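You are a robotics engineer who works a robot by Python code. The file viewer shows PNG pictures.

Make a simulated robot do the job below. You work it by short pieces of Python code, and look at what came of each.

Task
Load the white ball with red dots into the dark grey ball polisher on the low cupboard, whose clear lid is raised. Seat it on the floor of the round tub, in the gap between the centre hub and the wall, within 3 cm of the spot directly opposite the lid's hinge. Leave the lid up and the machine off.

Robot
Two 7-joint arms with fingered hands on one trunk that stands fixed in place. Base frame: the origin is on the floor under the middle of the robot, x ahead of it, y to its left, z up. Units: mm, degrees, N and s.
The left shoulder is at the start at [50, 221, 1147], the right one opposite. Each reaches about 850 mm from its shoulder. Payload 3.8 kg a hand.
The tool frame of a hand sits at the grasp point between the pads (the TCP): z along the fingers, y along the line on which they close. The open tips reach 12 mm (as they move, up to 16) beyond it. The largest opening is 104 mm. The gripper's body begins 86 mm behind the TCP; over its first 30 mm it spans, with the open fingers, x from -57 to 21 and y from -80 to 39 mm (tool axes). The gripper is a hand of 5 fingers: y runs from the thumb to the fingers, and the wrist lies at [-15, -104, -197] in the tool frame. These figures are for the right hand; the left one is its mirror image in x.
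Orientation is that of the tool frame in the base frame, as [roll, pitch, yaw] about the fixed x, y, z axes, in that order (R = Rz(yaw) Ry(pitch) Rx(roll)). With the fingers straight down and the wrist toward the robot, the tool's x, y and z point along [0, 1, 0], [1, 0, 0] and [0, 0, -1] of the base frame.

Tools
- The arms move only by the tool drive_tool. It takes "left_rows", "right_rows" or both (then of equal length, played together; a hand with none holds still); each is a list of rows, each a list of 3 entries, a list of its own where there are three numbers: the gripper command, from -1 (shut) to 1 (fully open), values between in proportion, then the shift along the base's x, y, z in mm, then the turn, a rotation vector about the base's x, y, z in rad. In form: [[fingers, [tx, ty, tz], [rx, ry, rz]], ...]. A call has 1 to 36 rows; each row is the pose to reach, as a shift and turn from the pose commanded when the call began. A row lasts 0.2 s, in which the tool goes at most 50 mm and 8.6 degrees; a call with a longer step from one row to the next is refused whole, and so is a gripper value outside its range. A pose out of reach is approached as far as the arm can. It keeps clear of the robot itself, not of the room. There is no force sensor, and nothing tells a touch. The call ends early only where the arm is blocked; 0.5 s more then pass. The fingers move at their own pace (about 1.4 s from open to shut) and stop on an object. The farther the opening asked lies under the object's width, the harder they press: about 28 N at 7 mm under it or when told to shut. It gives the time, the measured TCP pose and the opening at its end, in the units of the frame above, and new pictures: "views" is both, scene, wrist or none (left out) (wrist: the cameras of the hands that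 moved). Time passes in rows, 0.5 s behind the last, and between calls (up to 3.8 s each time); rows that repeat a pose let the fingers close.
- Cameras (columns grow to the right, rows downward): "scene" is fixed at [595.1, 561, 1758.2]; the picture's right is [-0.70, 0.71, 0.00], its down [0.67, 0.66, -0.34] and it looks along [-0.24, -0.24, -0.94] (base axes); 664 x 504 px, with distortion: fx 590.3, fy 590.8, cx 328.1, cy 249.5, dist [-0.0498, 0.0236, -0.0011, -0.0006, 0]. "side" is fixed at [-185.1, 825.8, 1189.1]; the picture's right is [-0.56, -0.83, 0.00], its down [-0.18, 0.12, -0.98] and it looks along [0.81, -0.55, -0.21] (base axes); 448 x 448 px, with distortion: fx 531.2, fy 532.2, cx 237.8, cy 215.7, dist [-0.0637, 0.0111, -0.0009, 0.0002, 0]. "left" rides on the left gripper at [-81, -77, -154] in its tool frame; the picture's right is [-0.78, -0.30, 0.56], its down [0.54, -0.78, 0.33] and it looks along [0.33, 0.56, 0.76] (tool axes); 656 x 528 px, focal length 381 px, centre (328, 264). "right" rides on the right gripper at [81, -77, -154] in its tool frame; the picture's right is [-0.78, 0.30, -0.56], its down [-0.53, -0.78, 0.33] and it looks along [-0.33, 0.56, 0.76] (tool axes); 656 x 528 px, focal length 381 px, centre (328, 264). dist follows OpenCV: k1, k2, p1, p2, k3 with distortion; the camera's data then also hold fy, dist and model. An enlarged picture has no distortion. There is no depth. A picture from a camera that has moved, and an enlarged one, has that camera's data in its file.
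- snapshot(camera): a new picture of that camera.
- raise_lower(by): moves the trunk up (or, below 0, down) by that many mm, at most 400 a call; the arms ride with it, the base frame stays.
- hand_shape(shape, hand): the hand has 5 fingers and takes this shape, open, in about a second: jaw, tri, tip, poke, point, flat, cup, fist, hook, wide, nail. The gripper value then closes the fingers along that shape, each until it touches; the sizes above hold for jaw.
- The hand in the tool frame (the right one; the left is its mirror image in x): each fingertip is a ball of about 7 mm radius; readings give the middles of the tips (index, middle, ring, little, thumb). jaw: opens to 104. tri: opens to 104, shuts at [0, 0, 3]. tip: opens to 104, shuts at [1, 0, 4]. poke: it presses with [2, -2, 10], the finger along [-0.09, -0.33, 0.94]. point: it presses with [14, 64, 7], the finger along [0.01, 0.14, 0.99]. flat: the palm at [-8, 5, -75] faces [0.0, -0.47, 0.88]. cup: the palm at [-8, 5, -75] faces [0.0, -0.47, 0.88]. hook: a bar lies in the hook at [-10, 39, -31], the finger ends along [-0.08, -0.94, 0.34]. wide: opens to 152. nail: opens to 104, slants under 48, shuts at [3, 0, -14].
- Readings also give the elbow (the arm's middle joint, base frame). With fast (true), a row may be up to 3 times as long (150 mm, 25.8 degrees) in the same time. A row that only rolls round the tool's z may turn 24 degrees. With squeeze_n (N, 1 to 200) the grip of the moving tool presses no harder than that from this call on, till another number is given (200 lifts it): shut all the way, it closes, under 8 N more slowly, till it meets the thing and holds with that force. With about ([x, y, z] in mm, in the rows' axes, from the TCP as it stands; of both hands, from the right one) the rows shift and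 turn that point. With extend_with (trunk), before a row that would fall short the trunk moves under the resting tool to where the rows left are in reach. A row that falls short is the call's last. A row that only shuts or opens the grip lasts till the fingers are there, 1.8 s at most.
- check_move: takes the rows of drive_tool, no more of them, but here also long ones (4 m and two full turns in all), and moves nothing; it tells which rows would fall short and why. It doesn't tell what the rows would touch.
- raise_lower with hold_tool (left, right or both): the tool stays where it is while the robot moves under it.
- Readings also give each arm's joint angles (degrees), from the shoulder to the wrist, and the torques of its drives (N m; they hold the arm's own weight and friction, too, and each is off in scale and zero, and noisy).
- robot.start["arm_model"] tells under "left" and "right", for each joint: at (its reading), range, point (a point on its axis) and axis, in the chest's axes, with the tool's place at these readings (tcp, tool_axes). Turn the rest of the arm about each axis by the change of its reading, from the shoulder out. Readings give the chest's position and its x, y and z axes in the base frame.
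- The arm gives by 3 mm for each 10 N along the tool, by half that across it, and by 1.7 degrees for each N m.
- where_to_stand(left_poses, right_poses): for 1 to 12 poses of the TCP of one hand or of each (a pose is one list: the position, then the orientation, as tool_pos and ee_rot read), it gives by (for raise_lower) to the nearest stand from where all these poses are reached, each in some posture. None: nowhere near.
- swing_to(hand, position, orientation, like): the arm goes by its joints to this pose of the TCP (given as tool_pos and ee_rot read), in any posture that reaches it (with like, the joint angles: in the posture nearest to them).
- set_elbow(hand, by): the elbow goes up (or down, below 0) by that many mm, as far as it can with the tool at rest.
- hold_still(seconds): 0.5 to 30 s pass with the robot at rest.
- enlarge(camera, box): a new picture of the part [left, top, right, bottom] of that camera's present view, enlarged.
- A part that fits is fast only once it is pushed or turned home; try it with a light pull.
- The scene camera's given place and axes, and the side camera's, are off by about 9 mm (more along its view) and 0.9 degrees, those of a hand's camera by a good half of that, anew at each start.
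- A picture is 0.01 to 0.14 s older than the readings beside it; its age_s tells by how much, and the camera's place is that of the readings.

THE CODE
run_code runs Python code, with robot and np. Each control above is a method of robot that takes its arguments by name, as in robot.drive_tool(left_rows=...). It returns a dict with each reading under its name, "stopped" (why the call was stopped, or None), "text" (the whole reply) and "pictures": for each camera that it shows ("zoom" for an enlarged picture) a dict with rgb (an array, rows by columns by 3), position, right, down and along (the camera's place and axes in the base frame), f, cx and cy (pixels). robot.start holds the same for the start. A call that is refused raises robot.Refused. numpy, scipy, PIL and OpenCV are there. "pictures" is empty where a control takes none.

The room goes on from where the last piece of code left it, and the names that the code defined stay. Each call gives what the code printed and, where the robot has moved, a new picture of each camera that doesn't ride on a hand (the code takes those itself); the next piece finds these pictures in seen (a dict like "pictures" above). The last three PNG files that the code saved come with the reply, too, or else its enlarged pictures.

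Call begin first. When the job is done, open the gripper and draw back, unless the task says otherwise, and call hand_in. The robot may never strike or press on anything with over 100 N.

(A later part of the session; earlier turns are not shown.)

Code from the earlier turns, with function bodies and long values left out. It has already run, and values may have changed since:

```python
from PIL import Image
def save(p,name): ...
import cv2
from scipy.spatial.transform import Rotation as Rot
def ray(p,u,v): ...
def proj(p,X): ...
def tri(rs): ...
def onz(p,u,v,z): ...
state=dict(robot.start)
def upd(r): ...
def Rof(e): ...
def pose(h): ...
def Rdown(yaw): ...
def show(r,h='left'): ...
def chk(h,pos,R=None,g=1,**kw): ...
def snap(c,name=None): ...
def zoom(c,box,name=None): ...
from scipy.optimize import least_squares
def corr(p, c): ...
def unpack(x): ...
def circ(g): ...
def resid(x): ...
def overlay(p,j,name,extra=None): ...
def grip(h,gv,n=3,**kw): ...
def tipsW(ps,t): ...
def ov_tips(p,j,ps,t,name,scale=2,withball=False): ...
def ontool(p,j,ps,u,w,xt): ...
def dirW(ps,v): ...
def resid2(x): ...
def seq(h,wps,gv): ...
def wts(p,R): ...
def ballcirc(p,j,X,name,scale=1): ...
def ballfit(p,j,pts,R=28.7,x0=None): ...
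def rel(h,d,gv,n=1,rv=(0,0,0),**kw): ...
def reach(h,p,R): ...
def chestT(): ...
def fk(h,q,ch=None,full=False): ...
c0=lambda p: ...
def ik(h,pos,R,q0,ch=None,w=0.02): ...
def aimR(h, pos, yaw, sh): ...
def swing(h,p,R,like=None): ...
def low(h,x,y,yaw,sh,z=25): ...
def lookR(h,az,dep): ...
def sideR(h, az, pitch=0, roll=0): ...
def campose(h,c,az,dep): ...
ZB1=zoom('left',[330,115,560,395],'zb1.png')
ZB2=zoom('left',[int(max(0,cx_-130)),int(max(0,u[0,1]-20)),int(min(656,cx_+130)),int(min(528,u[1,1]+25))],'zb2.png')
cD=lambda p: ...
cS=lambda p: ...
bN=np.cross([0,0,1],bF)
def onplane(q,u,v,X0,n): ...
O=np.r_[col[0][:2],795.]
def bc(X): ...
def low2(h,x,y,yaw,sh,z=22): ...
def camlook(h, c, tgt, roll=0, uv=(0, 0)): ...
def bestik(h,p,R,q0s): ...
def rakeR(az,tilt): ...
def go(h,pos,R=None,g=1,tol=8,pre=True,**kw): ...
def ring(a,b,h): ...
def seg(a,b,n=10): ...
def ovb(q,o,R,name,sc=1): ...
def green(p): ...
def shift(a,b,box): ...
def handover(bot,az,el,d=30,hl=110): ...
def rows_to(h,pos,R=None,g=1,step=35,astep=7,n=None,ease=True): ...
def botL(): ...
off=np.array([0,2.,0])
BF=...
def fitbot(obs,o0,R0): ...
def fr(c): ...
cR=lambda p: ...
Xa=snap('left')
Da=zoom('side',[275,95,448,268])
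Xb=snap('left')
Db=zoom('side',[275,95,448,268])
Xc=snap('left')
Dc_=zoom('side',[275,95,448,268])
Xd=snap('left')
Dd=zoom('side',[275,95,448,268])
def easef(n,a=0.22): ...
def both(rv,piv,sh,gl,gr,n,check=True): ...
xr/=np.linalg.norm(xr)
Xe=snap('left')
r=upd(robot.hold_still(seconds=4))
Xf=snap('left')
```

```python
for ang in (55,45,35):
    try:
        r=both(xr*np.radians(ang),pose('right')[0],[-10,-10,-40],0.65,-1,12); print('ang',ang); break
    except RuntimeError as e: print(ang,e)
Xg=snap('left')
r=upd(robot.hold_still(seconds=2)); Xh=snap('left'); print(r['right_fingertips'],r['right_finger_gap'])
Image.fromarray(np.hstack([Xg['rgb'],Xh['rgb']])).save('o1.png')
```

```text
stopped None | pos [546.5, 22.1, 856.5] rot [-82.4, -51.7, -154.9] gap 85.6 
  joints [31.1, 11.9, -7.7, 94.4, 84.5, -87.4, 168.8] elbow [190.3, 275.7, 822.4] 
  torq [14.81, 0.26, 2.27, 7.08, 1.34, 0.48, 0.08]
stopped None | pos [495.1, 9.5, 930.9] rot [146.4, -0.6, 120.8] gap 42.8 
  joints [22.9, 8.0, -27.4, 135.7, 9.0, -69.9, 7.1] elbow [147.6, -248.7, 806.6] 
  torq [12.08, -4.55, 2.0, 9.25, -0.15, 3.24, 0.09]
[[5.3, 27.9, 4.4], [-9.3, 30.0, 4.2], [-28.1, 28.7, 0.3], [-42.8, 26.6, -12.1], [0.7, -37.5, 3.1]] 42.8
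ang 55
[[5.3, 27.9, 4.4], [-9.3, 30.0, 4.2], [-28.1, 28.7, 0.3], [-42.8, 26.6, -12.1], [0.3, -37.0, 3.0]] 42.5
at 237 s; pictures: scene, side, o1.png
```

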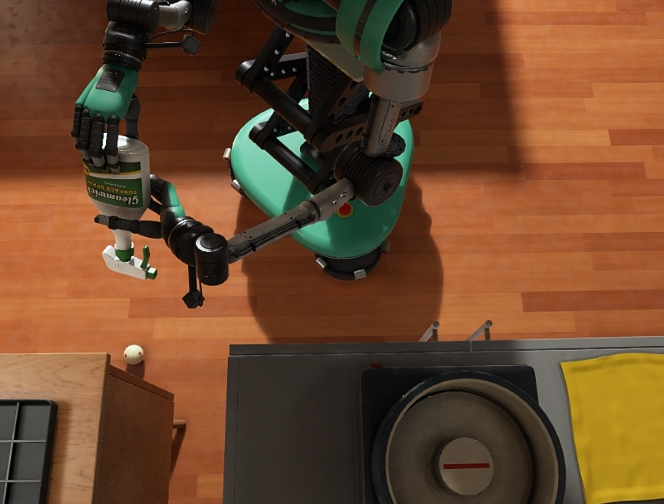

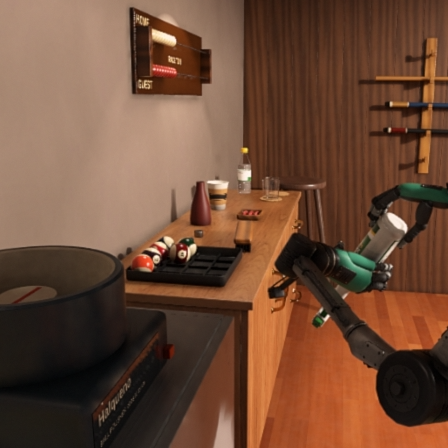

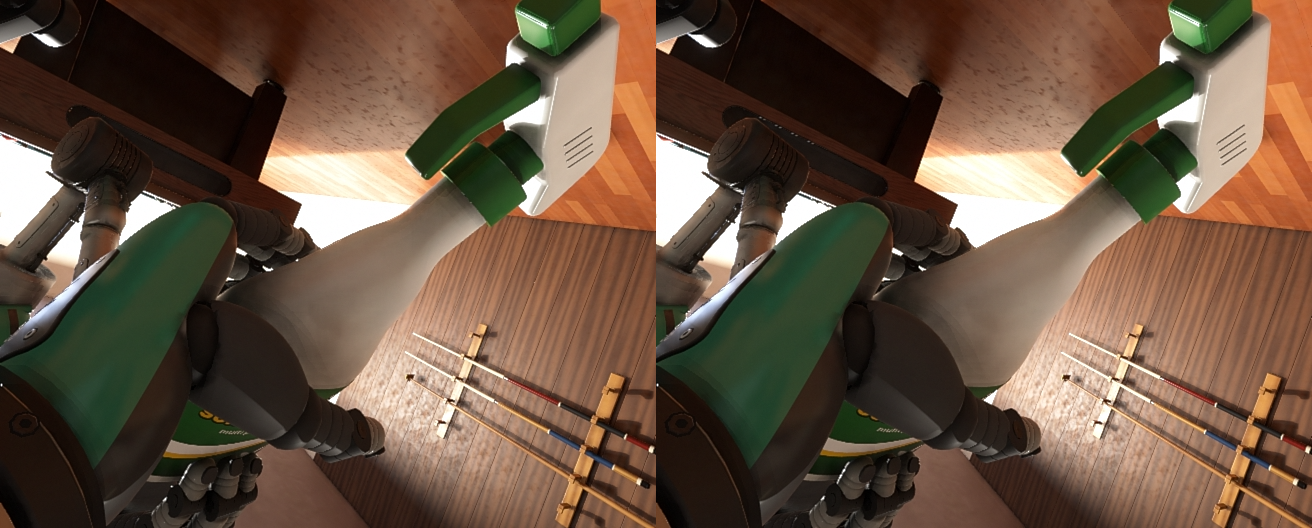

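```python
pL,RL=pose('left'); zl=RL.apply([0,0,1])
r=go('left',pL-zl*85+[0,0,5],RL,g=1,step=25)
r=go('right',[480,-90,850],rakeR(20,12),g=-1,step=30,astep=5)
r=go('left',[450,170,950],sideR('left',-55,0,-90),g=1)
print(r['right_fingertips'],r['right_finger_gap'])
Y1=snap('left','o1.png'); Y2=snap('right','o2.png')
```

```text
stopped None | pos [503.7, 97.1, 855.4] rot [-82.4, -51.6, -155.0] gap 94.3 
  joints [21.9, 18.8, 1.3, 102.8, 91.7, -92.8, 167.7] elbow [145.8, 315.1, 818.5] 
  torq [12.04, 3.8, 2.67, 6.44, 1.41, 0.44, 0.09]
stopped None | pos [478.7, -88.7, 850.3] rot [167.7, -0.3, 110.2] gap 42.5 
  joints [20.7, 17.1, -19.8, 135.4, 13.8, -86.5, 12.6] elbow [141.0, -295.5, 810.1] 
  torq [11.54, -1.16, 2.9, 8.51, -0.47, 2.36, 0.11]
stopped None | pos [450.3, 170.9, 949.3] rot [-89.9, -0.4, -145.1] gap 94.3 
  joints [8.2, 31.2, 17.5, 138.7, 75.1, -88.0, 154.7] elbow [80.0, 379.7, 839.3] 
  torq [7.82, 5.62, 3.45, 4.34, 0.57, 0.94, 0.01]
[[5.3, 27.9, 4.4], [-11.5, 30.7, 4.2], [-27.7, 29.3, 0.5], [-42.0, 27.4, -12.2], [-2.0, -36.4, 2.5]] 42.3
at 244 s; pictures: scene, side, o1.png, o2.png
```

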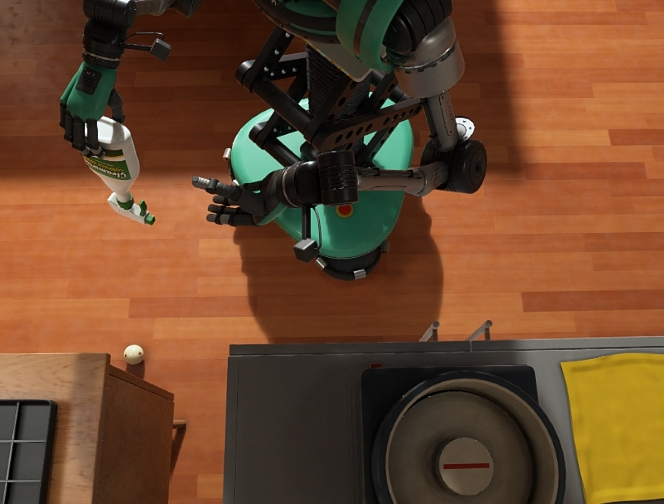

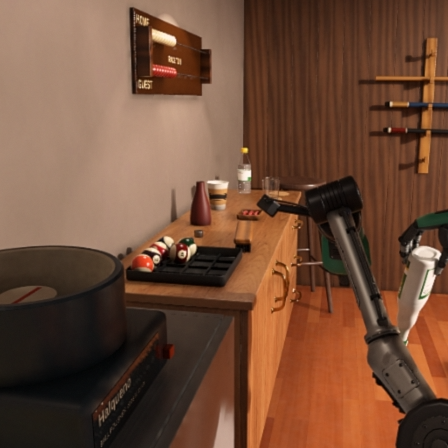

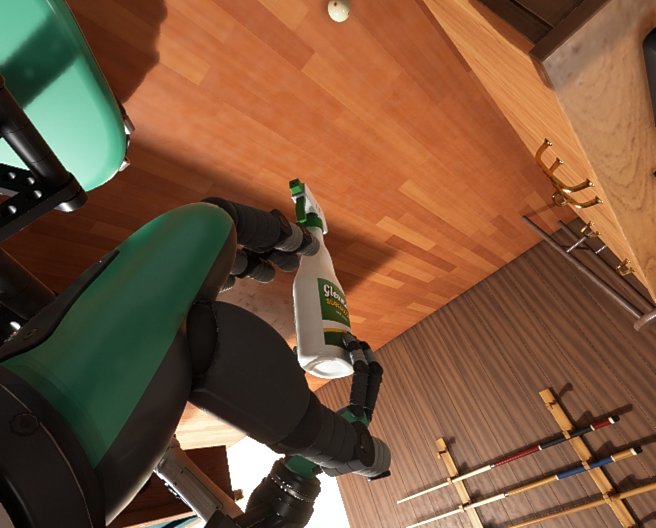

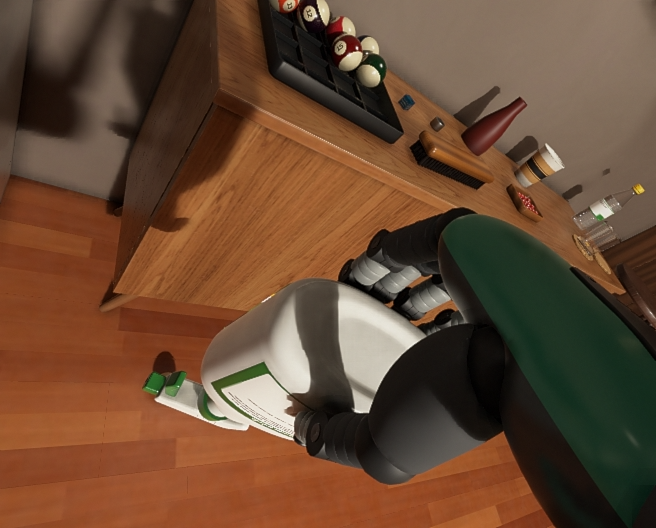

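```python
Y3=zoom('left',[230,165,420,395],'o1.png'); Y4=zoom('right',[120,330,330,470],'o2.png'); Y5=zoom('scene',[50,100,190,240],'o3.png'); Ypose=pose('right')
```

```text
at 247 s; pictures: o1.png, o2.png, o3.png
```

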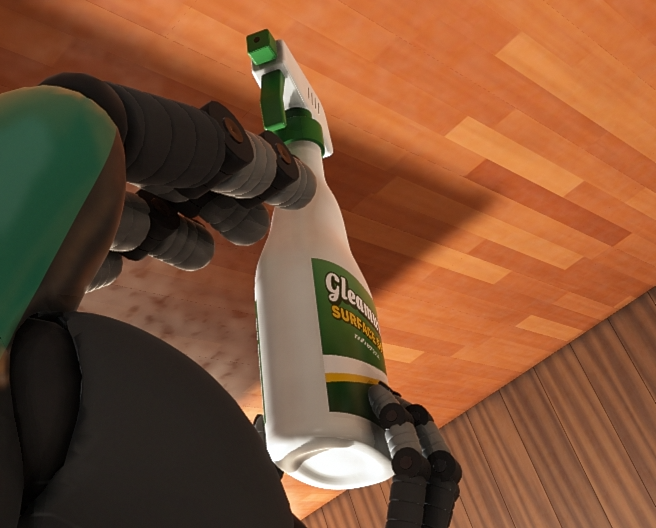

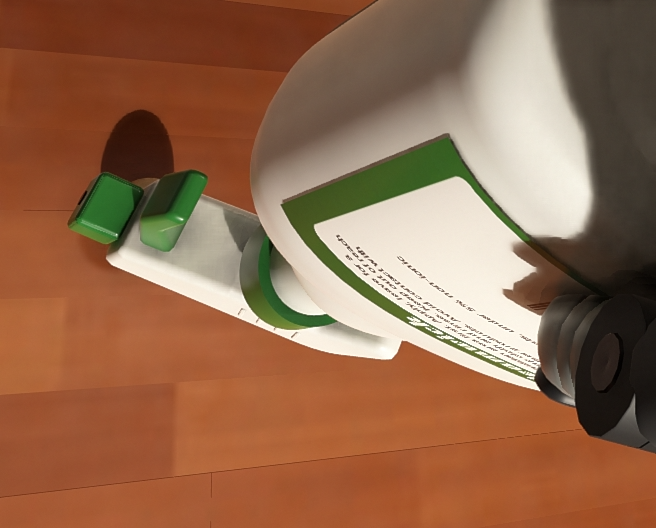

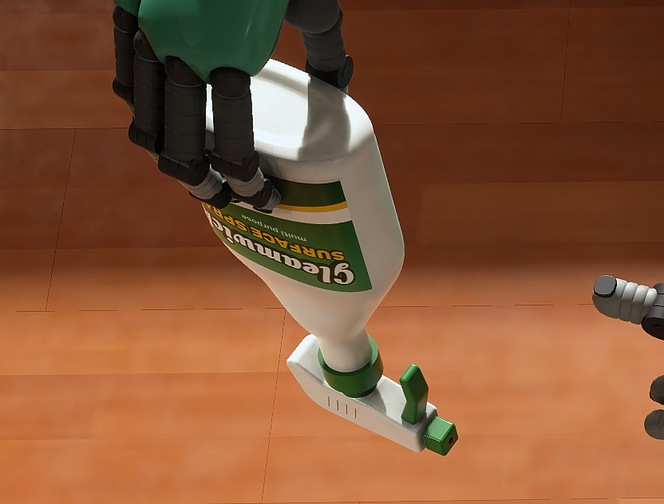

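```python
lt=tri([ray(c0(ZB2),245,391),ray(c0(ZB1),302,378)]); lb=tri([ray(c0(ZB2),235,497),ray(c0(ZB1),281,483)]); print(bc(lt[0])+off,lt[1],bc(lb[0])+off,lb[1])
BF['lt']=bc(lt[0])+off; BF['lb']=bc(lb[0])+off; BF['lt2']=BF['lt']*[1,-1,1]; BF['lb2']=BF['lb']*[1,-1,1]
obs=[(c0(Y3),'noz',258,41,1.5),(c0(Y3),'trig',273,127,2),(c0(Y3),'lt',312,259,1.5),(c0(Y3),'lb',329,411,1.5),(c0(Y3),'rec',335,466,3),
     (cR(Y4),'noz',81,197,1),(cR(Y4),'trig',193,185,2),(cR(Y4),'lt2',282,203,1),(cR(Y4),'lb2',448,134,1),
     (cS(Y5),'noz',451,439,2.5),(cS(Y5),'trig',412,370,2.5),(cS(Y5),'lt',371,289,2.5),(cS(Y5),'lb',340,181,2.5)]
p,R=Ypose; o2,Rb2=fitbot(obs,p+R.apply([-8,0,-28]),R)
bo=R.inv().apply(o2-p); bR=R.inv()*Rb2; print('bottle in tool',bo,np.degrees(bR.as_rotvec()))
TIP=np.array([10,0,272.]); tipT=bo+bR.apply(TIP); print('tip in tool',tipT,'wrist-tip',np.linalg.norm(tipT-[-15,-104,-197]))
ovb(cR(Y4),o2,Rb2,'o2.png')
```

```text
[49.7 15.4 99.7] [0.5, 0.5] [46.7 15.9 10. ] [0.3, 0.3]
res [2.4 1.4 3.  2.3 2.  1.6 0.9 4.7 3.8 1.7 2.7 1.8 3.5]
bottle in tool [-14.1   -2.57 -21.68] [-0.12 -1.26 -7.75]
tip in tool [-10.1   -2.95 250.47] wrist-tip 458.76250186151105
at 247 s; pictures: o2.png
```

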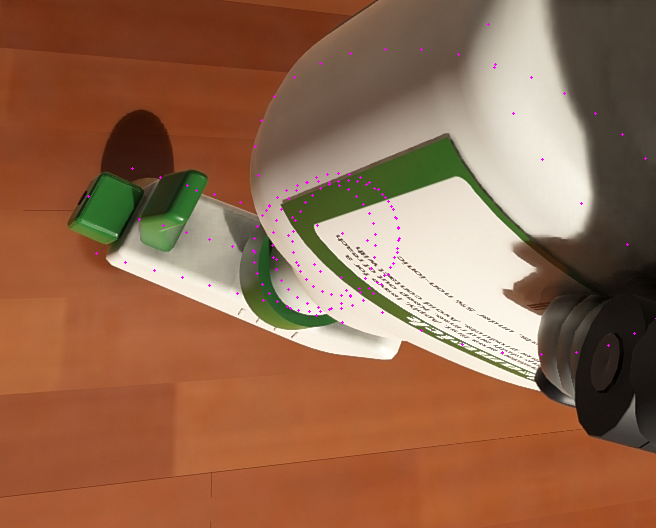

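```python
r=go('right',[520,-140,620],rakeR(20,5),g=-1,step=30)
try:
    r=go('left',[450,200,780],Rof([-170,0,40]),g=1)
    r=go('left',[420,220,600],Rof([-170,0,60]),g=1)
except RuntimeError as e: print(e)
```

```text
stopped None | pos [518.9, -140.4, 618.8] rot [174.9, 0.1, 109.8] gap 41.7 
  joints [12.8, 20.3, -20.1, 101.5, 16.7, -52.4, 3.6] elbow [103.4, -313.2, 809.6] 
  torq [11.48, 0.21, 3.72, 10.62, -0.18, 2.16, 0.13]
stopped None | pos [449.3, 200.1, 780.2] rot [-169.7, 0.4, 39.7] gap 94.3 
  joints [29.5, 50.9, -21.8, 120.2, 62.4, -81.5, -11.3] elbow [155.0, 443.8, 910.3] 
  torq [12.39, 7.37, 6.11, 4.03, 0.26, 0.6, -0.01]
stopped None | pos [419.9, 220.0, 599.3] rot [-170.4, -0.2, 60.1] gap 94.3 
  joints [7.2, 45.1, -24.1, 110.2, 36.8, -56.6, 1.6] elbow [78.1, 418.3, 868.8] 
  torq [7.85, 6.74, 5.27, 6.31, -0.04, 0.76, 0.08]
at 262 s; pictures: scene, side
```

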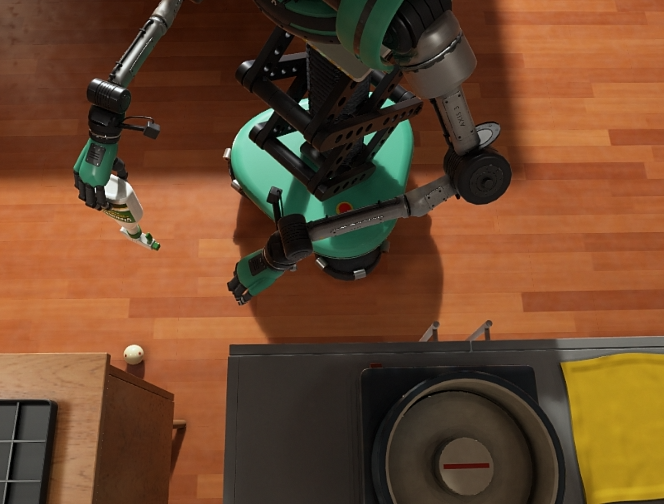

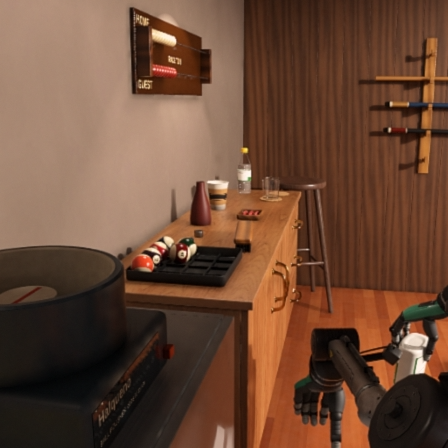

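```python
r=upd(robot.raise_lower(by=state['trunk travel left (down, up)'][0])); show(r); show(r,'right'); print(r['chest position'],r['trunk travel left (down, up)'])
shR=fk('right',state['right_joint angles'],full=True)[2][1]; shL=fk('left',state['left_joint angles'],full=True)[2][1]
ql=np.array(state['left_joint angles'])
for roll in (-80,-40,0):
    p,R=camlook('left',np.array([510,190,380.]),[765,-58,40],roll,(120,-70))
    q,e1,e2=ik('left',p,R,ql); print(roll,p,q,round(e1,1),round(e2,1),fk('left',q,full=True)[2][[3,5]].ravel())
```

```text
stopped None | pos [421.2, 220.9, 431.3] rot [-170.1, -0.3, 60.1] gap 94.3 
  joints [5.2, 54.8, -12.7, 130.3, 33.7, -57.1, 10.8] elbow [102.9, 456.6, 700.0] 
  torq [5.35, 6.26, 4.56, 6.63, -0.3, 0.76, 0.07]
stopped None | pos [518.8, -141.5, 451.7] rot [174.6, 0.2, 109.8] gap 41.4 
  joints [15.9, 24.5, -16.0, 123.7, 13.3, -59.0, 7.6] elbow [111.5, -335.0, 604.3] 
  torq [7.53, 0.97, 2.98, 10.18, -0.25, 2.19, 0.04]
[118.2, -1.2, 890.8] [0.0, 456.0]
-80 [525.43  95.36 215.65] [ 28.93   2.51  -2.2   53.88  66.22 -31.46  21.47] 0.0 0.0 [172.82 231.46 578.21 413.13 231.59 353.08]
-40 [553.55 145.44 200.21] [ 40.95   4.51   4.24  37.88  74.14 -35.72 -31.41] 0.1 0.0 [233.13 244.96 589.7  456.66 280.02 350.44]
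0 [602.34 176.46 214.18] [ 51.27   6.28   4.88  29.42  73.76 -38.68 -70.88] 0.1 0.0 [281.83 254.24 609.58 512.36 298.66 378.66]
at 267 s; pictures: scene, side
```

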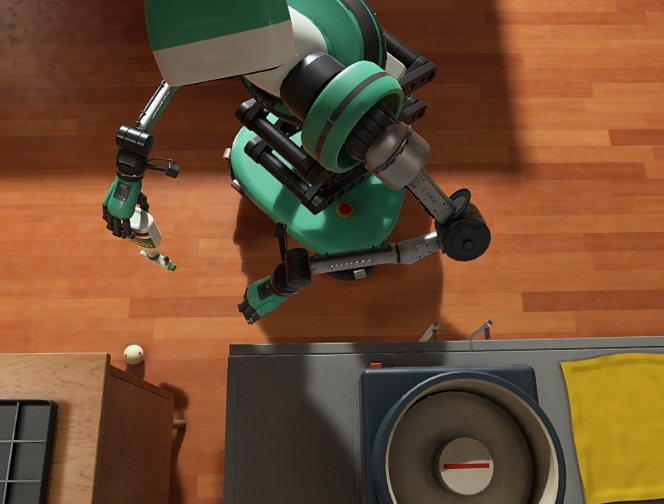

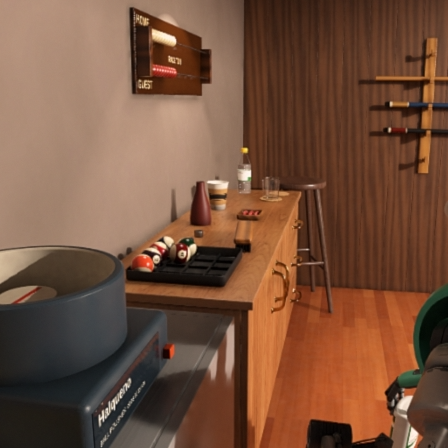

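```python
p,R=camlook('left',np.array([510,190,380.]),[765,-58,40],-60,(120,-70))
r=go('left',p,R)
def paddle(tip,az,tilt,roll=0):
    Rb=Rot.from_euler('z',az,degrees=True)*Rot.from_euler('y',-tilt,degrees=True)*Rdown(0)*Rot.from_euler('y',roll,degrees=True)
    R=Rb*bR.inv(); return np.array(tip,float)-R.apply(tipT),R
bfl=np.array([766,-56,28.6])
def wd(p,R): return np.linalg.norm(p+R.apply([-15,-104,-197])-shR)
for az in (0,5,10,15):
    u=np.array([np.cos(np.radians(az)),np.sin(np.radians(az)),0])
    print(az,[round(wd(*paddle(np.r_[bfl[:2],42]+u*47,az,t)),1) for t in (20,23,26,29)])
az=8; u=np.array([np.cos(np.radians(az)),np.sin(np.radians(az)),0])
p,R=paddle(np.r_[bfl[:2],105]+u*40,az,24)
r=go('right',p,R,g=-1,step=25,astep=5)
K1=snap('left','o1.png'); K2=snap('right','o2.png')
```

```text
stopped None | pos [534.7, 121.8, 202.0] rot [-141.1, 45.4, 142.0] gap 94.4 
  joints [34.8, 8.4, -10.3, 45.6, 82.2, -28.5, -5.4] elbow [201.5, 259.3, 584.8] 
  torq [9.31, 0.71, 1.66, 5.5, 0.52, -0.07, -0.11]
0 [np.float64(627.4), np.float64(624.3), np.float64(623.3), np.float64(624.4)]
5 [np.float64(623.6), np.float64(620.0), np.float64(618.7), np.float64(619.5)]
10 [np.float64(621.3), np.float64(617.5), np.float64(615.9), np.float64(616.5)]
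15 [np.float64(620.6), np.float64(616.7), np.float64(615.0), np.float64(615.5)]
stopped None | pos [707.6, -60.9, 334.0] rot [156.6, -3.8, 91.8] gap 41.3 
  joints [44.2, -1.6, -22.9, 61.1, -43.4, -21.2, 58.6] elbow [246.2, -203.0, 592.0] 
  torq [15.06, -4.32, 0.36, 11.41, -0.75, 1.86, 0.16]
at 278 s; pictures: scene, side, o1.png, o2.png
```

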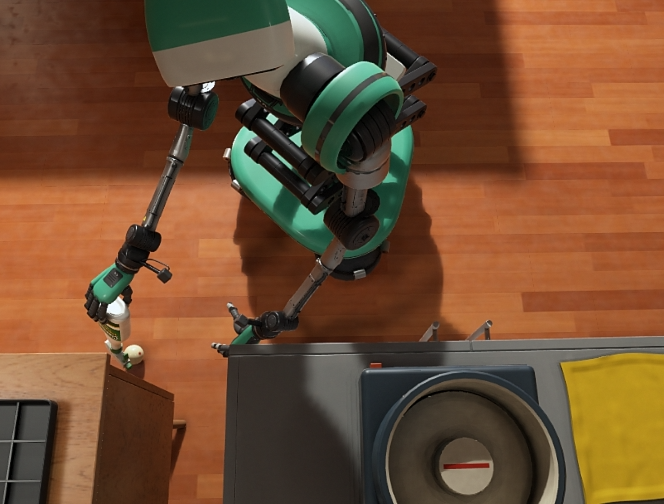

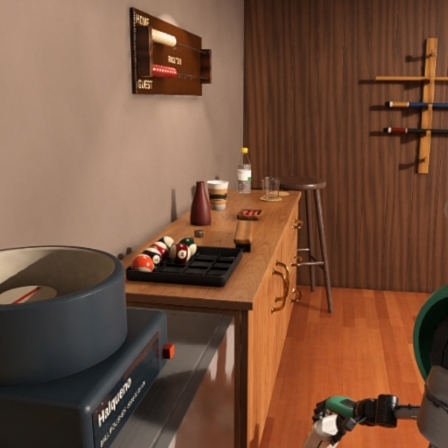

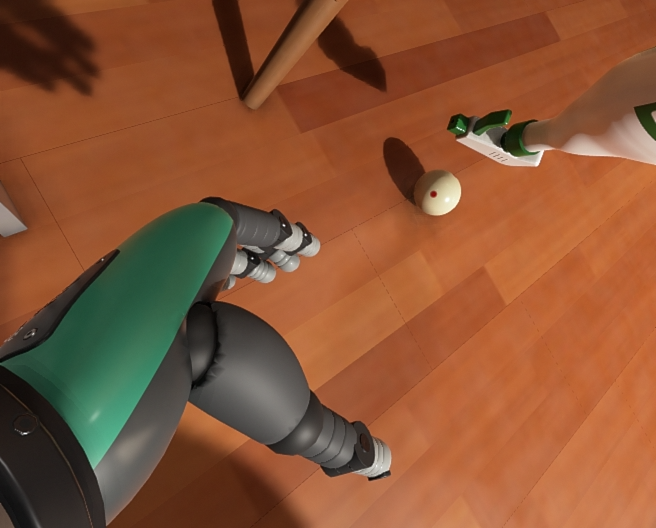

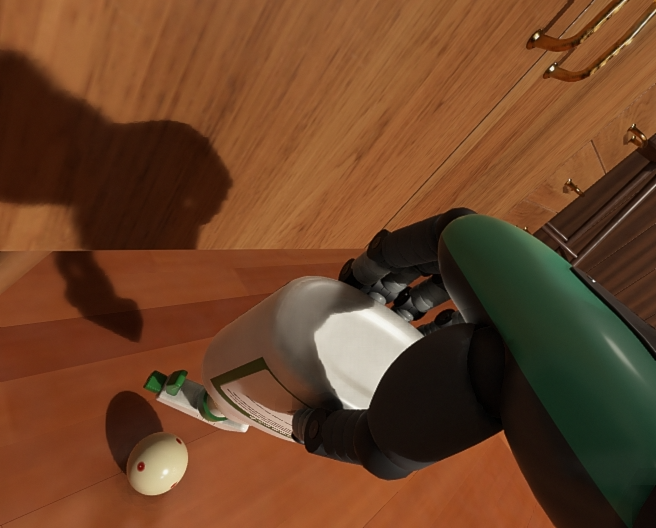

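```python
K3=zoom('left',[400,90,570,230],'o1.png'); K4=zoom('right',[100,355,280,505],'o2.png')
print('ball L',onz(c0(K1),437.5,192.5,28.6),'R',onz(cR(K2),157,463.5,28.6),tri([ray(c0(K1),437.5,192.5),ray(cR(K2),157,463.5)]))
def botR():
    p,R=pose('right'); return p+R.apply(bo),R*bR
o,Rb3=botR(); print('noz pred',o+Rb3.apply(BF['noz']),proj(c0(K3),o+Rb3.apply(BF['noz'])),proj(cR(K4),o+Rb3.apply(BF['noz'])))
ovb(c0(K3),o,Rb3,'o1.png'); ovb(cR(K4),o,Rb3,'o2.png')
```

```text
ball L [767.96 -54.28  28.6 ] R [768.76 -55.47  28.6 ] (array([769.71, -55.85,  26.34]), [0.1, 0.1])
noz pred [791.93  -3.82 111.69] [[206.32 127.71]] [[176.92  94.88]]
at 280 s; pictures: o1.png, o2.png
```

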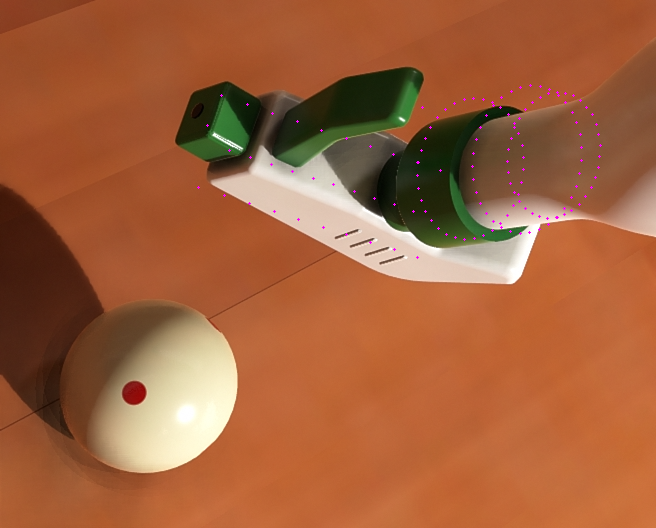

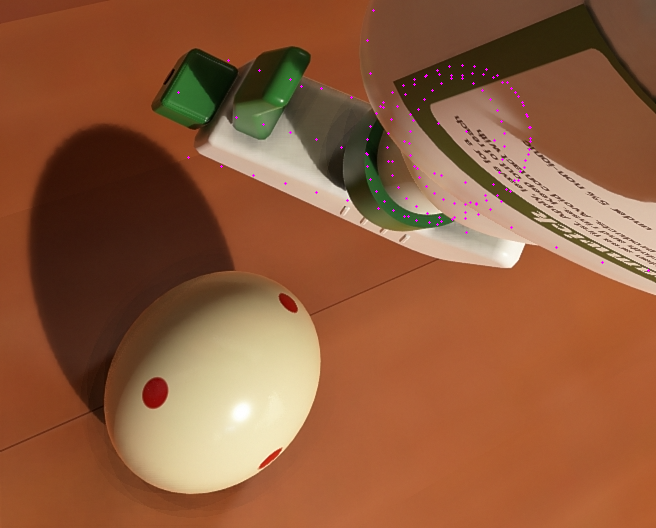

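```python
obs=[(c0(K3),'noz',198,111,1),(c0(K3),'trig',413,84,1.5),
     (cR(K4),'noz',169,79,1),(cR(K4),'trig',299,57,2),(cR(K4),'lt2',394,82,1),(cR(K4),'lb2',587,4,1)]
p,R=pose('right')
def fitbot2(obs,o0,R0,sp=6,sr=5):
    def f(x):
        R=Rot.from_rotvec(x[3:])*R0; e=[]
        for q,k,u,v,s in obs:
            oo,d=ray(q,u,v); e+=list(np.cross(o0+x[:3]+R.apply(BF[k])-oo,d)/s)
        return np.r_[e,x[:3]/sp,np.degrees(x[3:])/sr]
    s=least_squares(f,np.zeros(6)); print('res',np.round(np.linalg.norm(s.fun.reshape(-1,3),axis=1),1))
    return o0+s.x[:3],Rot.from_rotvec(s.x[3:])*R0
o3,Rb4=fitbot2(obs,o,Rb3,3,5)
bo=R.inv().apply(o3-p); bR=R.inv()*Rb4; tipT=bo+bR.apply(TIP); print('bottle in tool',bo,np.degrees(bR.as_rotvec()),'tip',tipT,o3+Rb4.apply(TIP))
print('lb2 now',proj(cR(K2),[ray(cR(K4),587,4)[0]+200*ray(cR(K4),587,4)[1]]),'before',proj(cR(Y2),[ray(cR(Y4),448,134)[0]+200*ray(cR(Y4),448,134)[1]]))
bfl=np.array([768.3,-55,28.6])
az=10; u=np.array([np.cos(np.radians(az)),np.sin(np.radians(az)),0])
print(wd(*paddle(np.r_[bfl[:2],44]+u*47,az,26)))
p,R=paddle(np.r_[bfl[:2],72]+u*50,az,26)
r=go('right',p,R,g=-1,step=15,astep=4)
p,R=paddle(np.r_[bfl[:2],46]+u*47,az,26)
r=go('right',p,R,g=-1,step=10,astep=4)
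K5=zoom('left',[380,110,550,250]); K6=zoom('right',[100,335,280,485]); o,Rb3=botR(); ovb(c0(K5),o,Rb3,'o1.png'); ovb(cR(K6),o,Rb3,'o2.png'); print(o+Rb3.apply(TIP))
```

```text
res [0.3 0.6 1.3 1.1 4.1 2.7 1.7 0.8]
bottle in tool [-12.1    1.77 -19.54] [ -0.9   -1.02 -11.68] tip [ -6.7    4.5  252.58] [811.72 -49.06 104.04]
lb2 now [[263.47 356.04]] before [[263.42 358.45]]
612.8316402029819
stopped None | pos [707.4, -62.6, 299.5] rot [155.4, -5.9, 89.5] gap 41.4 
  joints [47.5, -4.1, -21.7, 48.1, -71.7, -16.4, 89.3] elbow [264.9, -189.5, 598.3] 
  torq [15.24, -5.2, -0.51, 11.15, -0.69, 0.57, 0.2]
stopped None | pos [706.0, -62.9, 273.2] rot [155.4, -5.9, 89.5] gap 41.4 
  joints [53.9, -2.2, -33.4, 35.9, -85.1, -19.5, 116.1] elbow [287.0, -192.8, 609.9] 
  torq [16.09, -4.46, 1.04, 9.42, -0.67, -0.61, 0.12]
[815.37 -47.1   45.94]
at 287 s; pictures: scene, side, o1.png, o2.png
```

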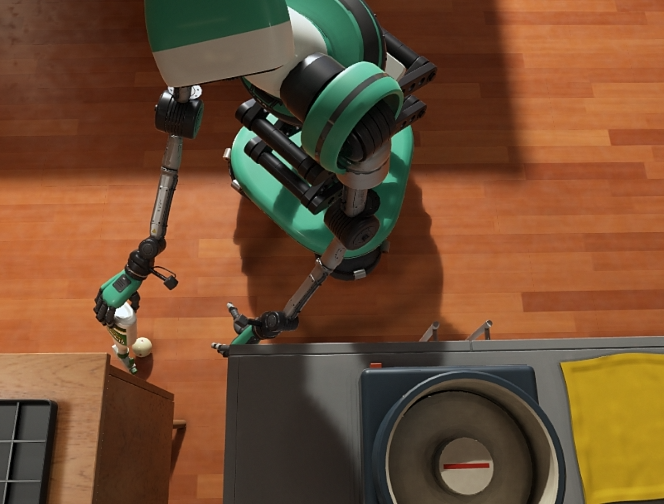

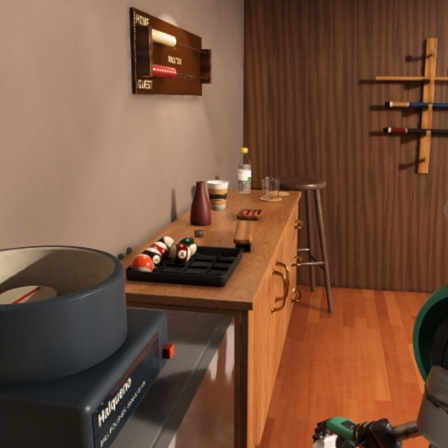

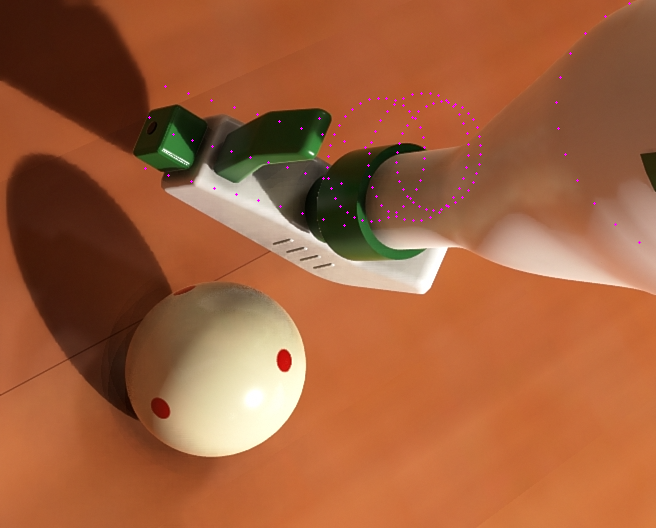

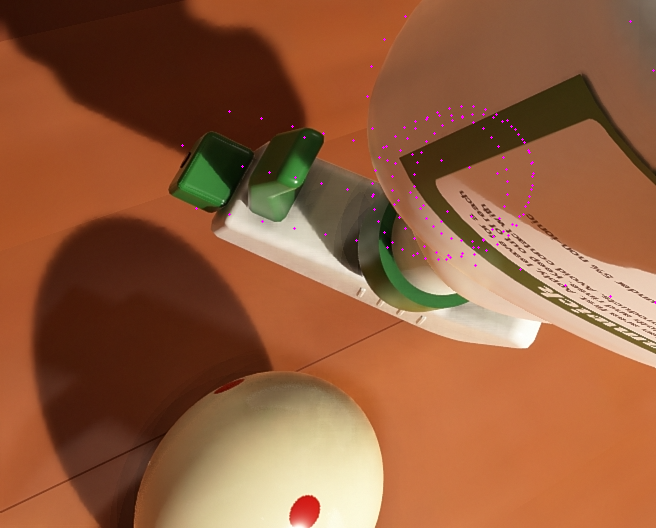

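```python
BF['vent']=bc(onplane(c0(ZB2),380,96,O+bN*11,bN))+off; BF['vent2']=BF['vent']*[1,-1,1]; print(BF['vent'])
obs=[(c0(K5),'noz',152,128,1),(c0(K5),'trig',320,121,1.5),(c0(K5),'vent2',303,254,1),
     (cR(K6),'noz',187,158,1),(cR(K6),'trig',311,137,2),(cR(K6),'vent2',391,306,1),(cR(K6),'lb2',583,73,4)]
p,R=pose('right'); o3,Rb4=fitbot2(obs,o,Rb3,4,5)
bo=R.inv().apply(o3-p); bR=R.inv()*Rb4; tipT=bo+bR.apply(TIP); print('bottle in tool',bo,np.degrees(bR.as_rotvec()),'tip',tipT,o3+Rb4.apply(TIP))
bfl=onz(c0(K5),216,369,28.6); print('ball',bfl)
def findball(q,guess,rad=60):
    u,v=proj(q,guess)[0]; D=np.linalg.norm(guess-q['position']); rp=28.6*q['f']/D
    im=q['rgb'].astype(float); R_,G_,B_=im[...,0],im[...,1],im[...,2]
    m=((G_/(R_+1)>0.70)&(G_/(R_+1)<1.05)&(B_/(R_+1)>0.33)&(B_/(R_+1)<0.88)&(R_>45)).astype(np.uint8)
    m=cv2.morphologyEx(m,cv2.MORPH_CLOSE,np.ones((5,5))); m=cv2.morphologyEx(m,cv2.MORPH_OPEN,np.ones((5,5)))
    n,lab,st,cn=cv2.connectedComponentsWithStats(m); best=None
    for i in range(1,n):
        w,h,a=st[i,2],st[i,3],st[i,4]
        if 0.35*np.pi*rp*rp<a<2.6*np.pi*rp*rp and 0.6<w/h<1.6:
            dd=np.hypot(cn[i][0]-u,cn[i][1]-v)
            if best is None or dd<best[0]: best=(dd,cn[i],a/(np.pi*rp*rp))
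    return None if best is None else (onz(q,*best[1],28.6),best[2])
def stroke(tips,azs,tilts,n):
    # tip path through way-points, n rows for each leg
    p0,R0=pose('right'); rows=[]
    for i in range(len(tips)-1):
        for k in np.arange(1,n[i]+1)/n[i]:
            p,R=paddle(np.array(tips[i])*(1-k)+np.array(tips[i+1])*k,azs[i]*(1-k)+azs[i+1]*k,tilts[i]*(1-k)+tilts[i+1]*k)
            rows.append([-1,(p-p0).tolist(),(R*R0.inv()).as_rotvec().tolist()])
    t=robot.check_move(right_rows=rows)['text'].split('\n')[0]
    if 'every row' not in t: raise RuntimeError(t)
    r=upd(robot.drive_tool(right_rows=rows)); show(r,'right'); print(r['right_fingertips'],r['t']); return r
def padnow():
    o,Rb=botR(); y=Rb.apply([0,1,0]); return o+Rb.apply(TIP),np.degrees(np.arctan2(y[1],y[0])),np.degrees(np.arcsin(y[2]))
t0,a0,l0=padnow(); print(t0,a0,l0)
u=np.array([np.cos(np.radians(5)),np.sin(np.radians(5)),0])
r=stroke([t0,np.r_[bfl[:2],30]+u*50,np.r_[bfl[:2],22]-u*30],[a0,5,5],[l0,20,10],[4,9])
r=upd(robot.hold_still(seconds=0.5))
K7=snap('left','o1.png'); K8=snap('right','o2.png'); S9=snap('scene')
print(findball(c0(K7),bfl-u*90),findball(cR(K8),bfl-u*90),findball(cS(S9),bfl-u*90),padnow())
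```

```text
[ -5.   13.  255.2]
res [0.2 1.7 0.5 0.1 1.6 0.8 2.  0.6 2.5]
bottle in tool [-11.06  -0.01 -20.44] [ 1.68 -2.01  0.55] tip [-10.56  -7.93 251.63] [803.65 -50.4   41.25]
ball [745.73 -53.57  28.6 ]
[803.65 -50.4   41.25] -3.6170245551263522 22.735977199615057
stopped None | pos [671.4, -57.6, 271.7] rot [168.3, -2.4, 95.9] gap 41.4 
  joints [53.9, 7.6, -47.2, 51.4, -22.1, -25.6, 63.3] elbow [285.7, -236.7, 611.4] 
  torq [15.58, -2.96, 3.05, 8.57, -0.79, 1.38, 0.11]
[[5.9, 29.1, 3.9], [-10.1, 29.7, 4.2], [-27.9, 29.0, -0.3], [-42.4, 27.0, -12.8], [0.9, -36.1, 3.9]] 291.8
(array([658.89, -65.99,  28.6 ]), np.float64(0.858044940014158)) (array([657.44, -64.67,  28.6 ]), np.float64(1.5259575372132737)) (array([ 725.46, -190.04,   28.6 ]), np.float64(0.6213008157644259)) (array([714.97, -53.3 ,  23.34]), np.float64(4.980740423821425), np.float64(10.096168912555576))
at 294 s; pictures: scene, side, o1.png, o2.png
```

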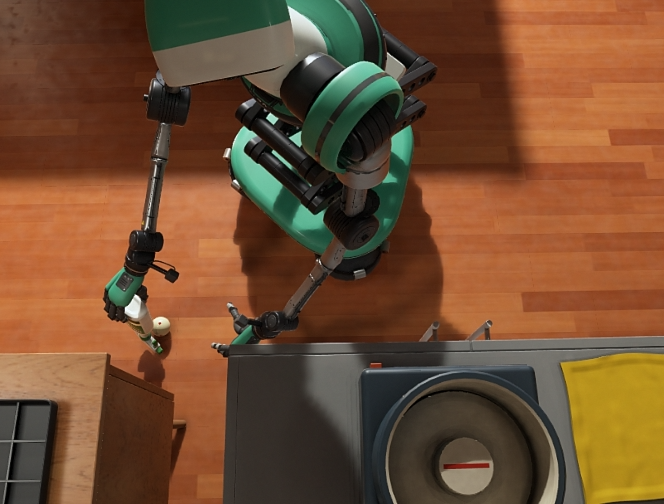

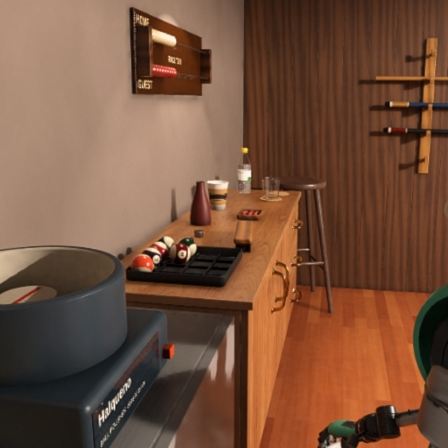

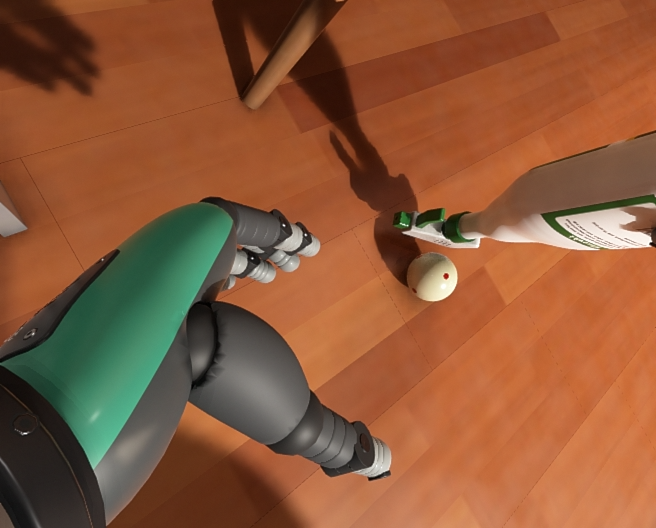

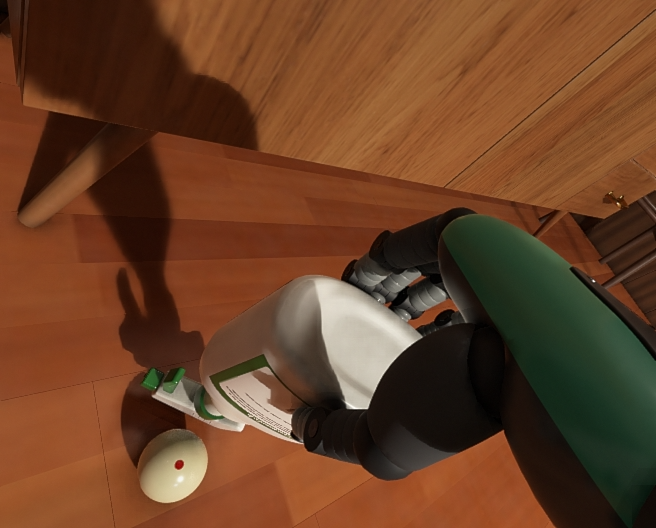

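```python
bfl=np.array([658,-65.3,28.6]); GOAL=np.array([258,265,28.6])
r=go('right',*paddle([715,-53,90],5,3),g=-1,step=25)
r=go('left',[400,290,330],Rof([-160,0,90]),g=1)
r=go('left',[220,480,420],Rof([-165,0,60]),g=1)
def uv(a): return np.array([np.cos(np.radians(a)),np.sin(np.radians(a)),0])
pa=140
for yaw,tl in [(-40,-10),(-40,-18),(140,0),(140,-8)]:
    sg=1
    w=[(np.r_[(bfl+uv(pa)*s)[:2],22]-uv(pa)*42) for s in (0,180,360,510)]
    ps=[paddle(t,yaw,tl) for t in w]
    pre=[paddle([680,-90,90],(yaw+5)/2,0)]
    print(yaw,tl,[round(wd(*x)) for x in ps],robot.check_move(right_rows=seq('right',pre+ps,-1))['text'].split('\n')[0][:160])
```

```text
stopped None | pos [702.6, -52.6, 340.2] rot [175.2, -2.0, 95.9] gap 40.6 
  joints [62.0, 10.9, -50.0, 60.2, 3.6, -41.1, 45.1] elbow [320.4, -255.4, 631.6] 
  torq [17.39, -2.09, 4.72, 8.8, -0.82, 1.71, 0.17]
stopped None | pos [400.6, 288.4, 331.8] rot [-159.7, 0.1, 90.3] gap 94.4 
  joints [5.1, 47.2, -14.1, 113.1, 25.1, -58.1, 31.5] elbow [89.9, 431.3, 674.5] 
  torq [4.69, 6.66, 4.29, 5.49, -0.2, 0.36, -0.04]
stopped None | pos [219.3, 480.8, 420.3] rot [-165.0, -0.1, 60.1] gap 94.4 
  joints [-56.5, 39.1, 46.4, 116.5, 90.1, -41.1, -62.3] elbow [-57.0, 420.9, 838.4] 
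  torq [-4.88, 0.22, 5.76, 2.6, 0.25, 0.4, 0.06]
-40 -10 [650, 589, 580, 615] right hand would fall short: row 2, 3, 5 (row 2: the arm is stretched; short by 23.0 mm and 6.0 degrees; no clear posture reaches the last pose from here; it do
-40 -18 [681, 605, 577, 596] right hand would fall short: row 2, 3 (row 2: the arm is stretched; short by 52.0 mm and 12.0 degrees; no clear posture reaches the last pose from here; it does
140 0 [756, 668, 622, 621] right hand would fall short: row 2, 3, 4, 5 (row 2: the arm is stretched; short by 64.0 mm and 62.0 degrees; no clear posture reaches the last pose from here; i
140 -8 [715, 640, 610, 625] right hand would fall short: row 2, 3, 5 (row 2: the arm is stretched; short by 67.0 mm and 61.0 degrees; no clear posture reaches the last pose from here; it d
at 305 s; pictures: scene, side
```

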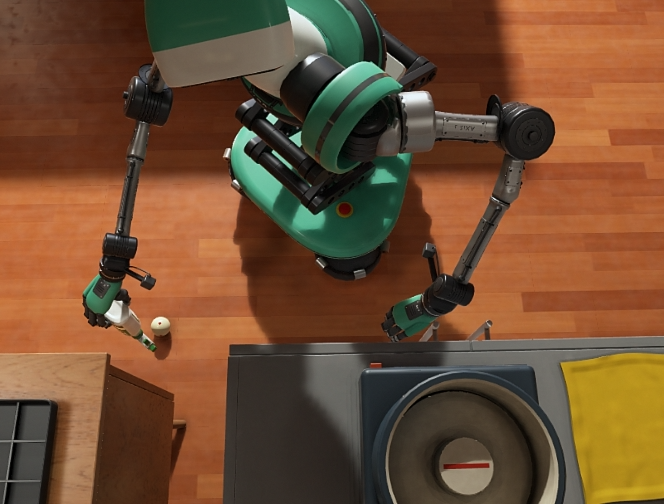

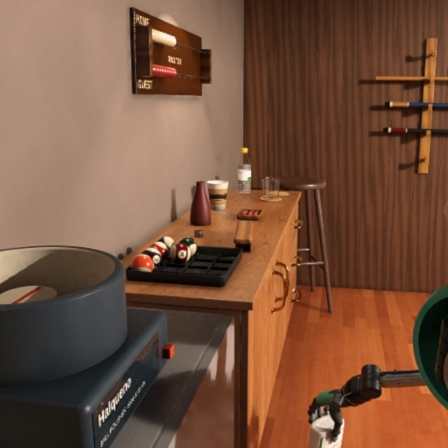

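```python
def locate(guess,name=None):
    K=snap('right'); S=snap('scene'); a=findball(cR(K),guess); b=findball(cS(S),guess)
    if name: save(K,name)
    print('R',a,'S',b); return a,b
def push(b,pa,L,t0,t1,gap=14,v=10,lift=True):
    d=uv(pa); yaw=pa-180; c=np.r_[b[:2],23.]
    off0=41.6/np.cos(np.radians(t0)) if t0>0 else 41.
    A=c-d*(off0+gap); B=c+d*(L-42)
    t,a,l=padnow()
    if lift:
        go('right',*paddle(A+[0,0,65],yaw,t0),g=-1,step=25,astep=6)
        go('right',*paddle(A,yaw,t0),g=-1,step=22)
        return stroke([A,B],[yaw,yaw],[t0,t1],[int(np.ceil((L+gap)/v))])
    return stroke([t,A,B],[a,yaw,yaw],[l,t0,t1],[3,int(np.ceil((L+gap)/v))])
for tl in (8,14): print(wd(*paddle(np.r_[bfl[:2],23]-uv(142)*57,-38,tl)))
r=push(bfl,142,150,12,2,v=11)
r=upd(robot.hold_still(seconds=0.5))
a,b=locate(bfl+uv(142)*165,'o1.png'); print(padnow())
```

```text
620.5081808275756
622.7730666006938
stopped None | pos [663.4, -67.3, 334.9] rot [166.5, -1.8, 52.9] gap 40.6 
  joints [55.2, -2.2, -47.3, 55.6, -36.3, -69.9, 95.7] elbow [291.7, -189.4, 616.7] 
  torq [15.65, -4.94, 1.33, 8.98, -1.99, 0.04, 0.04]
stopped None | pos [662.8, -67.7, 270.1] rot [166.3, -1.7, 53.1] gap 40.6 
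  joints [64.6, -10.2, -58.4, 25.4, -32.9, -58.2, 112.5] elbow [323.3, -144.0, 643.8] 
  torq [15.74, -5.07, 0.57, 6.41, -1.62, -0.67, 0.07]
stopped None | pos [568.2, 7.5, 274.7] rot [176.0, -1.8, 52.5] gap 40.6 
  joints [62.9, -1.7, -80.2, 52.7, -7.3, -76.0, 115.0] elbow [312.9, -181.7, 626.5] 
  torq [13.39, -7.2, 3.26, 6.21, -1.65, -0.35, 0.15]
[[5.8, 28.9, 4.4], [-10.2, 30.1, 4.2], [-29.2, 29.1, 1.9], [-41.4, 26.7, -12.4], [-0.1, -35.2, 3.2]] 315.0
R (array([  508.18, -1346.61,    28.6 ]), np.float64(0.7234123633029168)) S (array([483.43,  78.78,  28.6 ]), np.float64(1.033367724877576))
(array([574.32,   0.89,  22.6 ]), np.float64(-38.15991152601428), np.float64(2.208630551292878))
at 317 s; pictures: scene, side, o1.png
```

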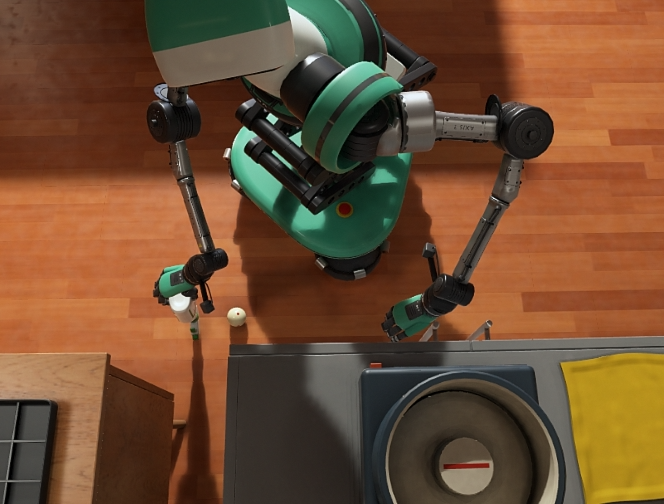

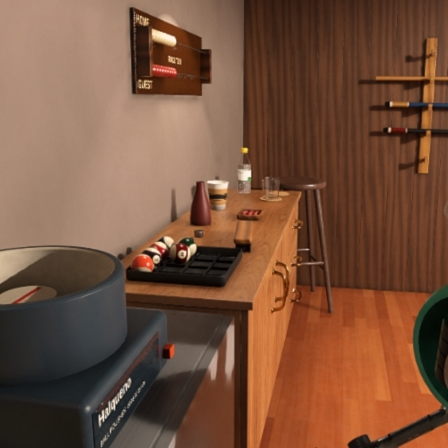

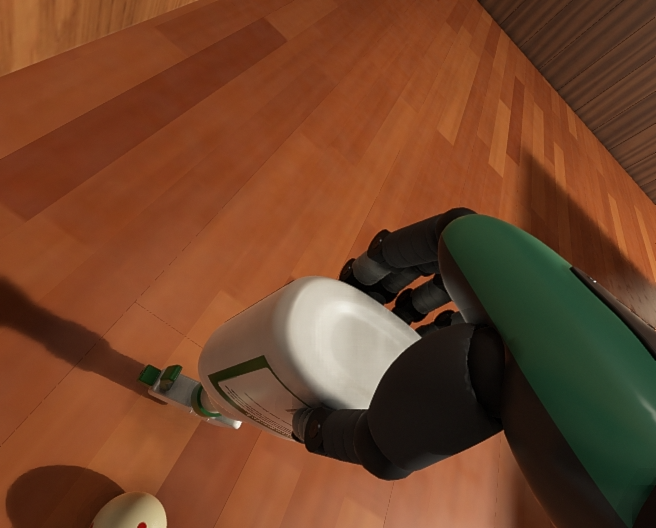

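```python
S=snap('scene'); b=findball(cS(S),np.array([483,79,28.6])); print(b); bfl=b[0]
d=GOAL-bfl; pa=np.degrees(np.arctan2(d[1],d[0])); print(pa,np.linalg.norm(d))
t,a,l=padnow(); A=np.r_[bfl[:2],23]-uv(pa)*58
r=stroke([t,A,A+uv(pa)*150],[a,pa-180,pa-180],[l,0,-7],[4,25])
r=upd(robot.hold_still(seconds=0.5))
a,b=locate(bfl+uv(pa)*165,'o1.png'); print(padnow())
```

```text
(array([478.26,  82.7 ,  28.6 ]), np.float64(0.9825142373044501))
140.38694698015107 285.9107779536876
stopped None | pos [431.8, 124.5, 273.4] rot [-175.0, -2.2, 50.8] gap 40.6 
  joints [55.5, -13.0, -86.8, 53.3, -3.9, -84.3, 123.8] elbow [270.7, -129.3, 619.9] 
  torq [9.49, -10.99, 2.35, 6.79, -1.14, -0.49, 0.03]
[[5.8, 28.9, 4.4], [-10.2, 30.1, 4.2], [-28.3, 30.1, -0.1], [-42.6, 26.6, -12.8], [-0.1, -35.2, 3.2]] 325.4
R (array([370.96, 173.15,  28.6 ]), np.float64(1.459657398057857)) S (array([ 217.28, -104.71,   28.6 ]), np.float64(2.0551929878908775))
(array([407.97, 141.74,  23.2 ]), np.float64(-39.44003418514413), np.float64(-6.686195355439314))
at 327 s; pictures: scene, side, o1.png
```

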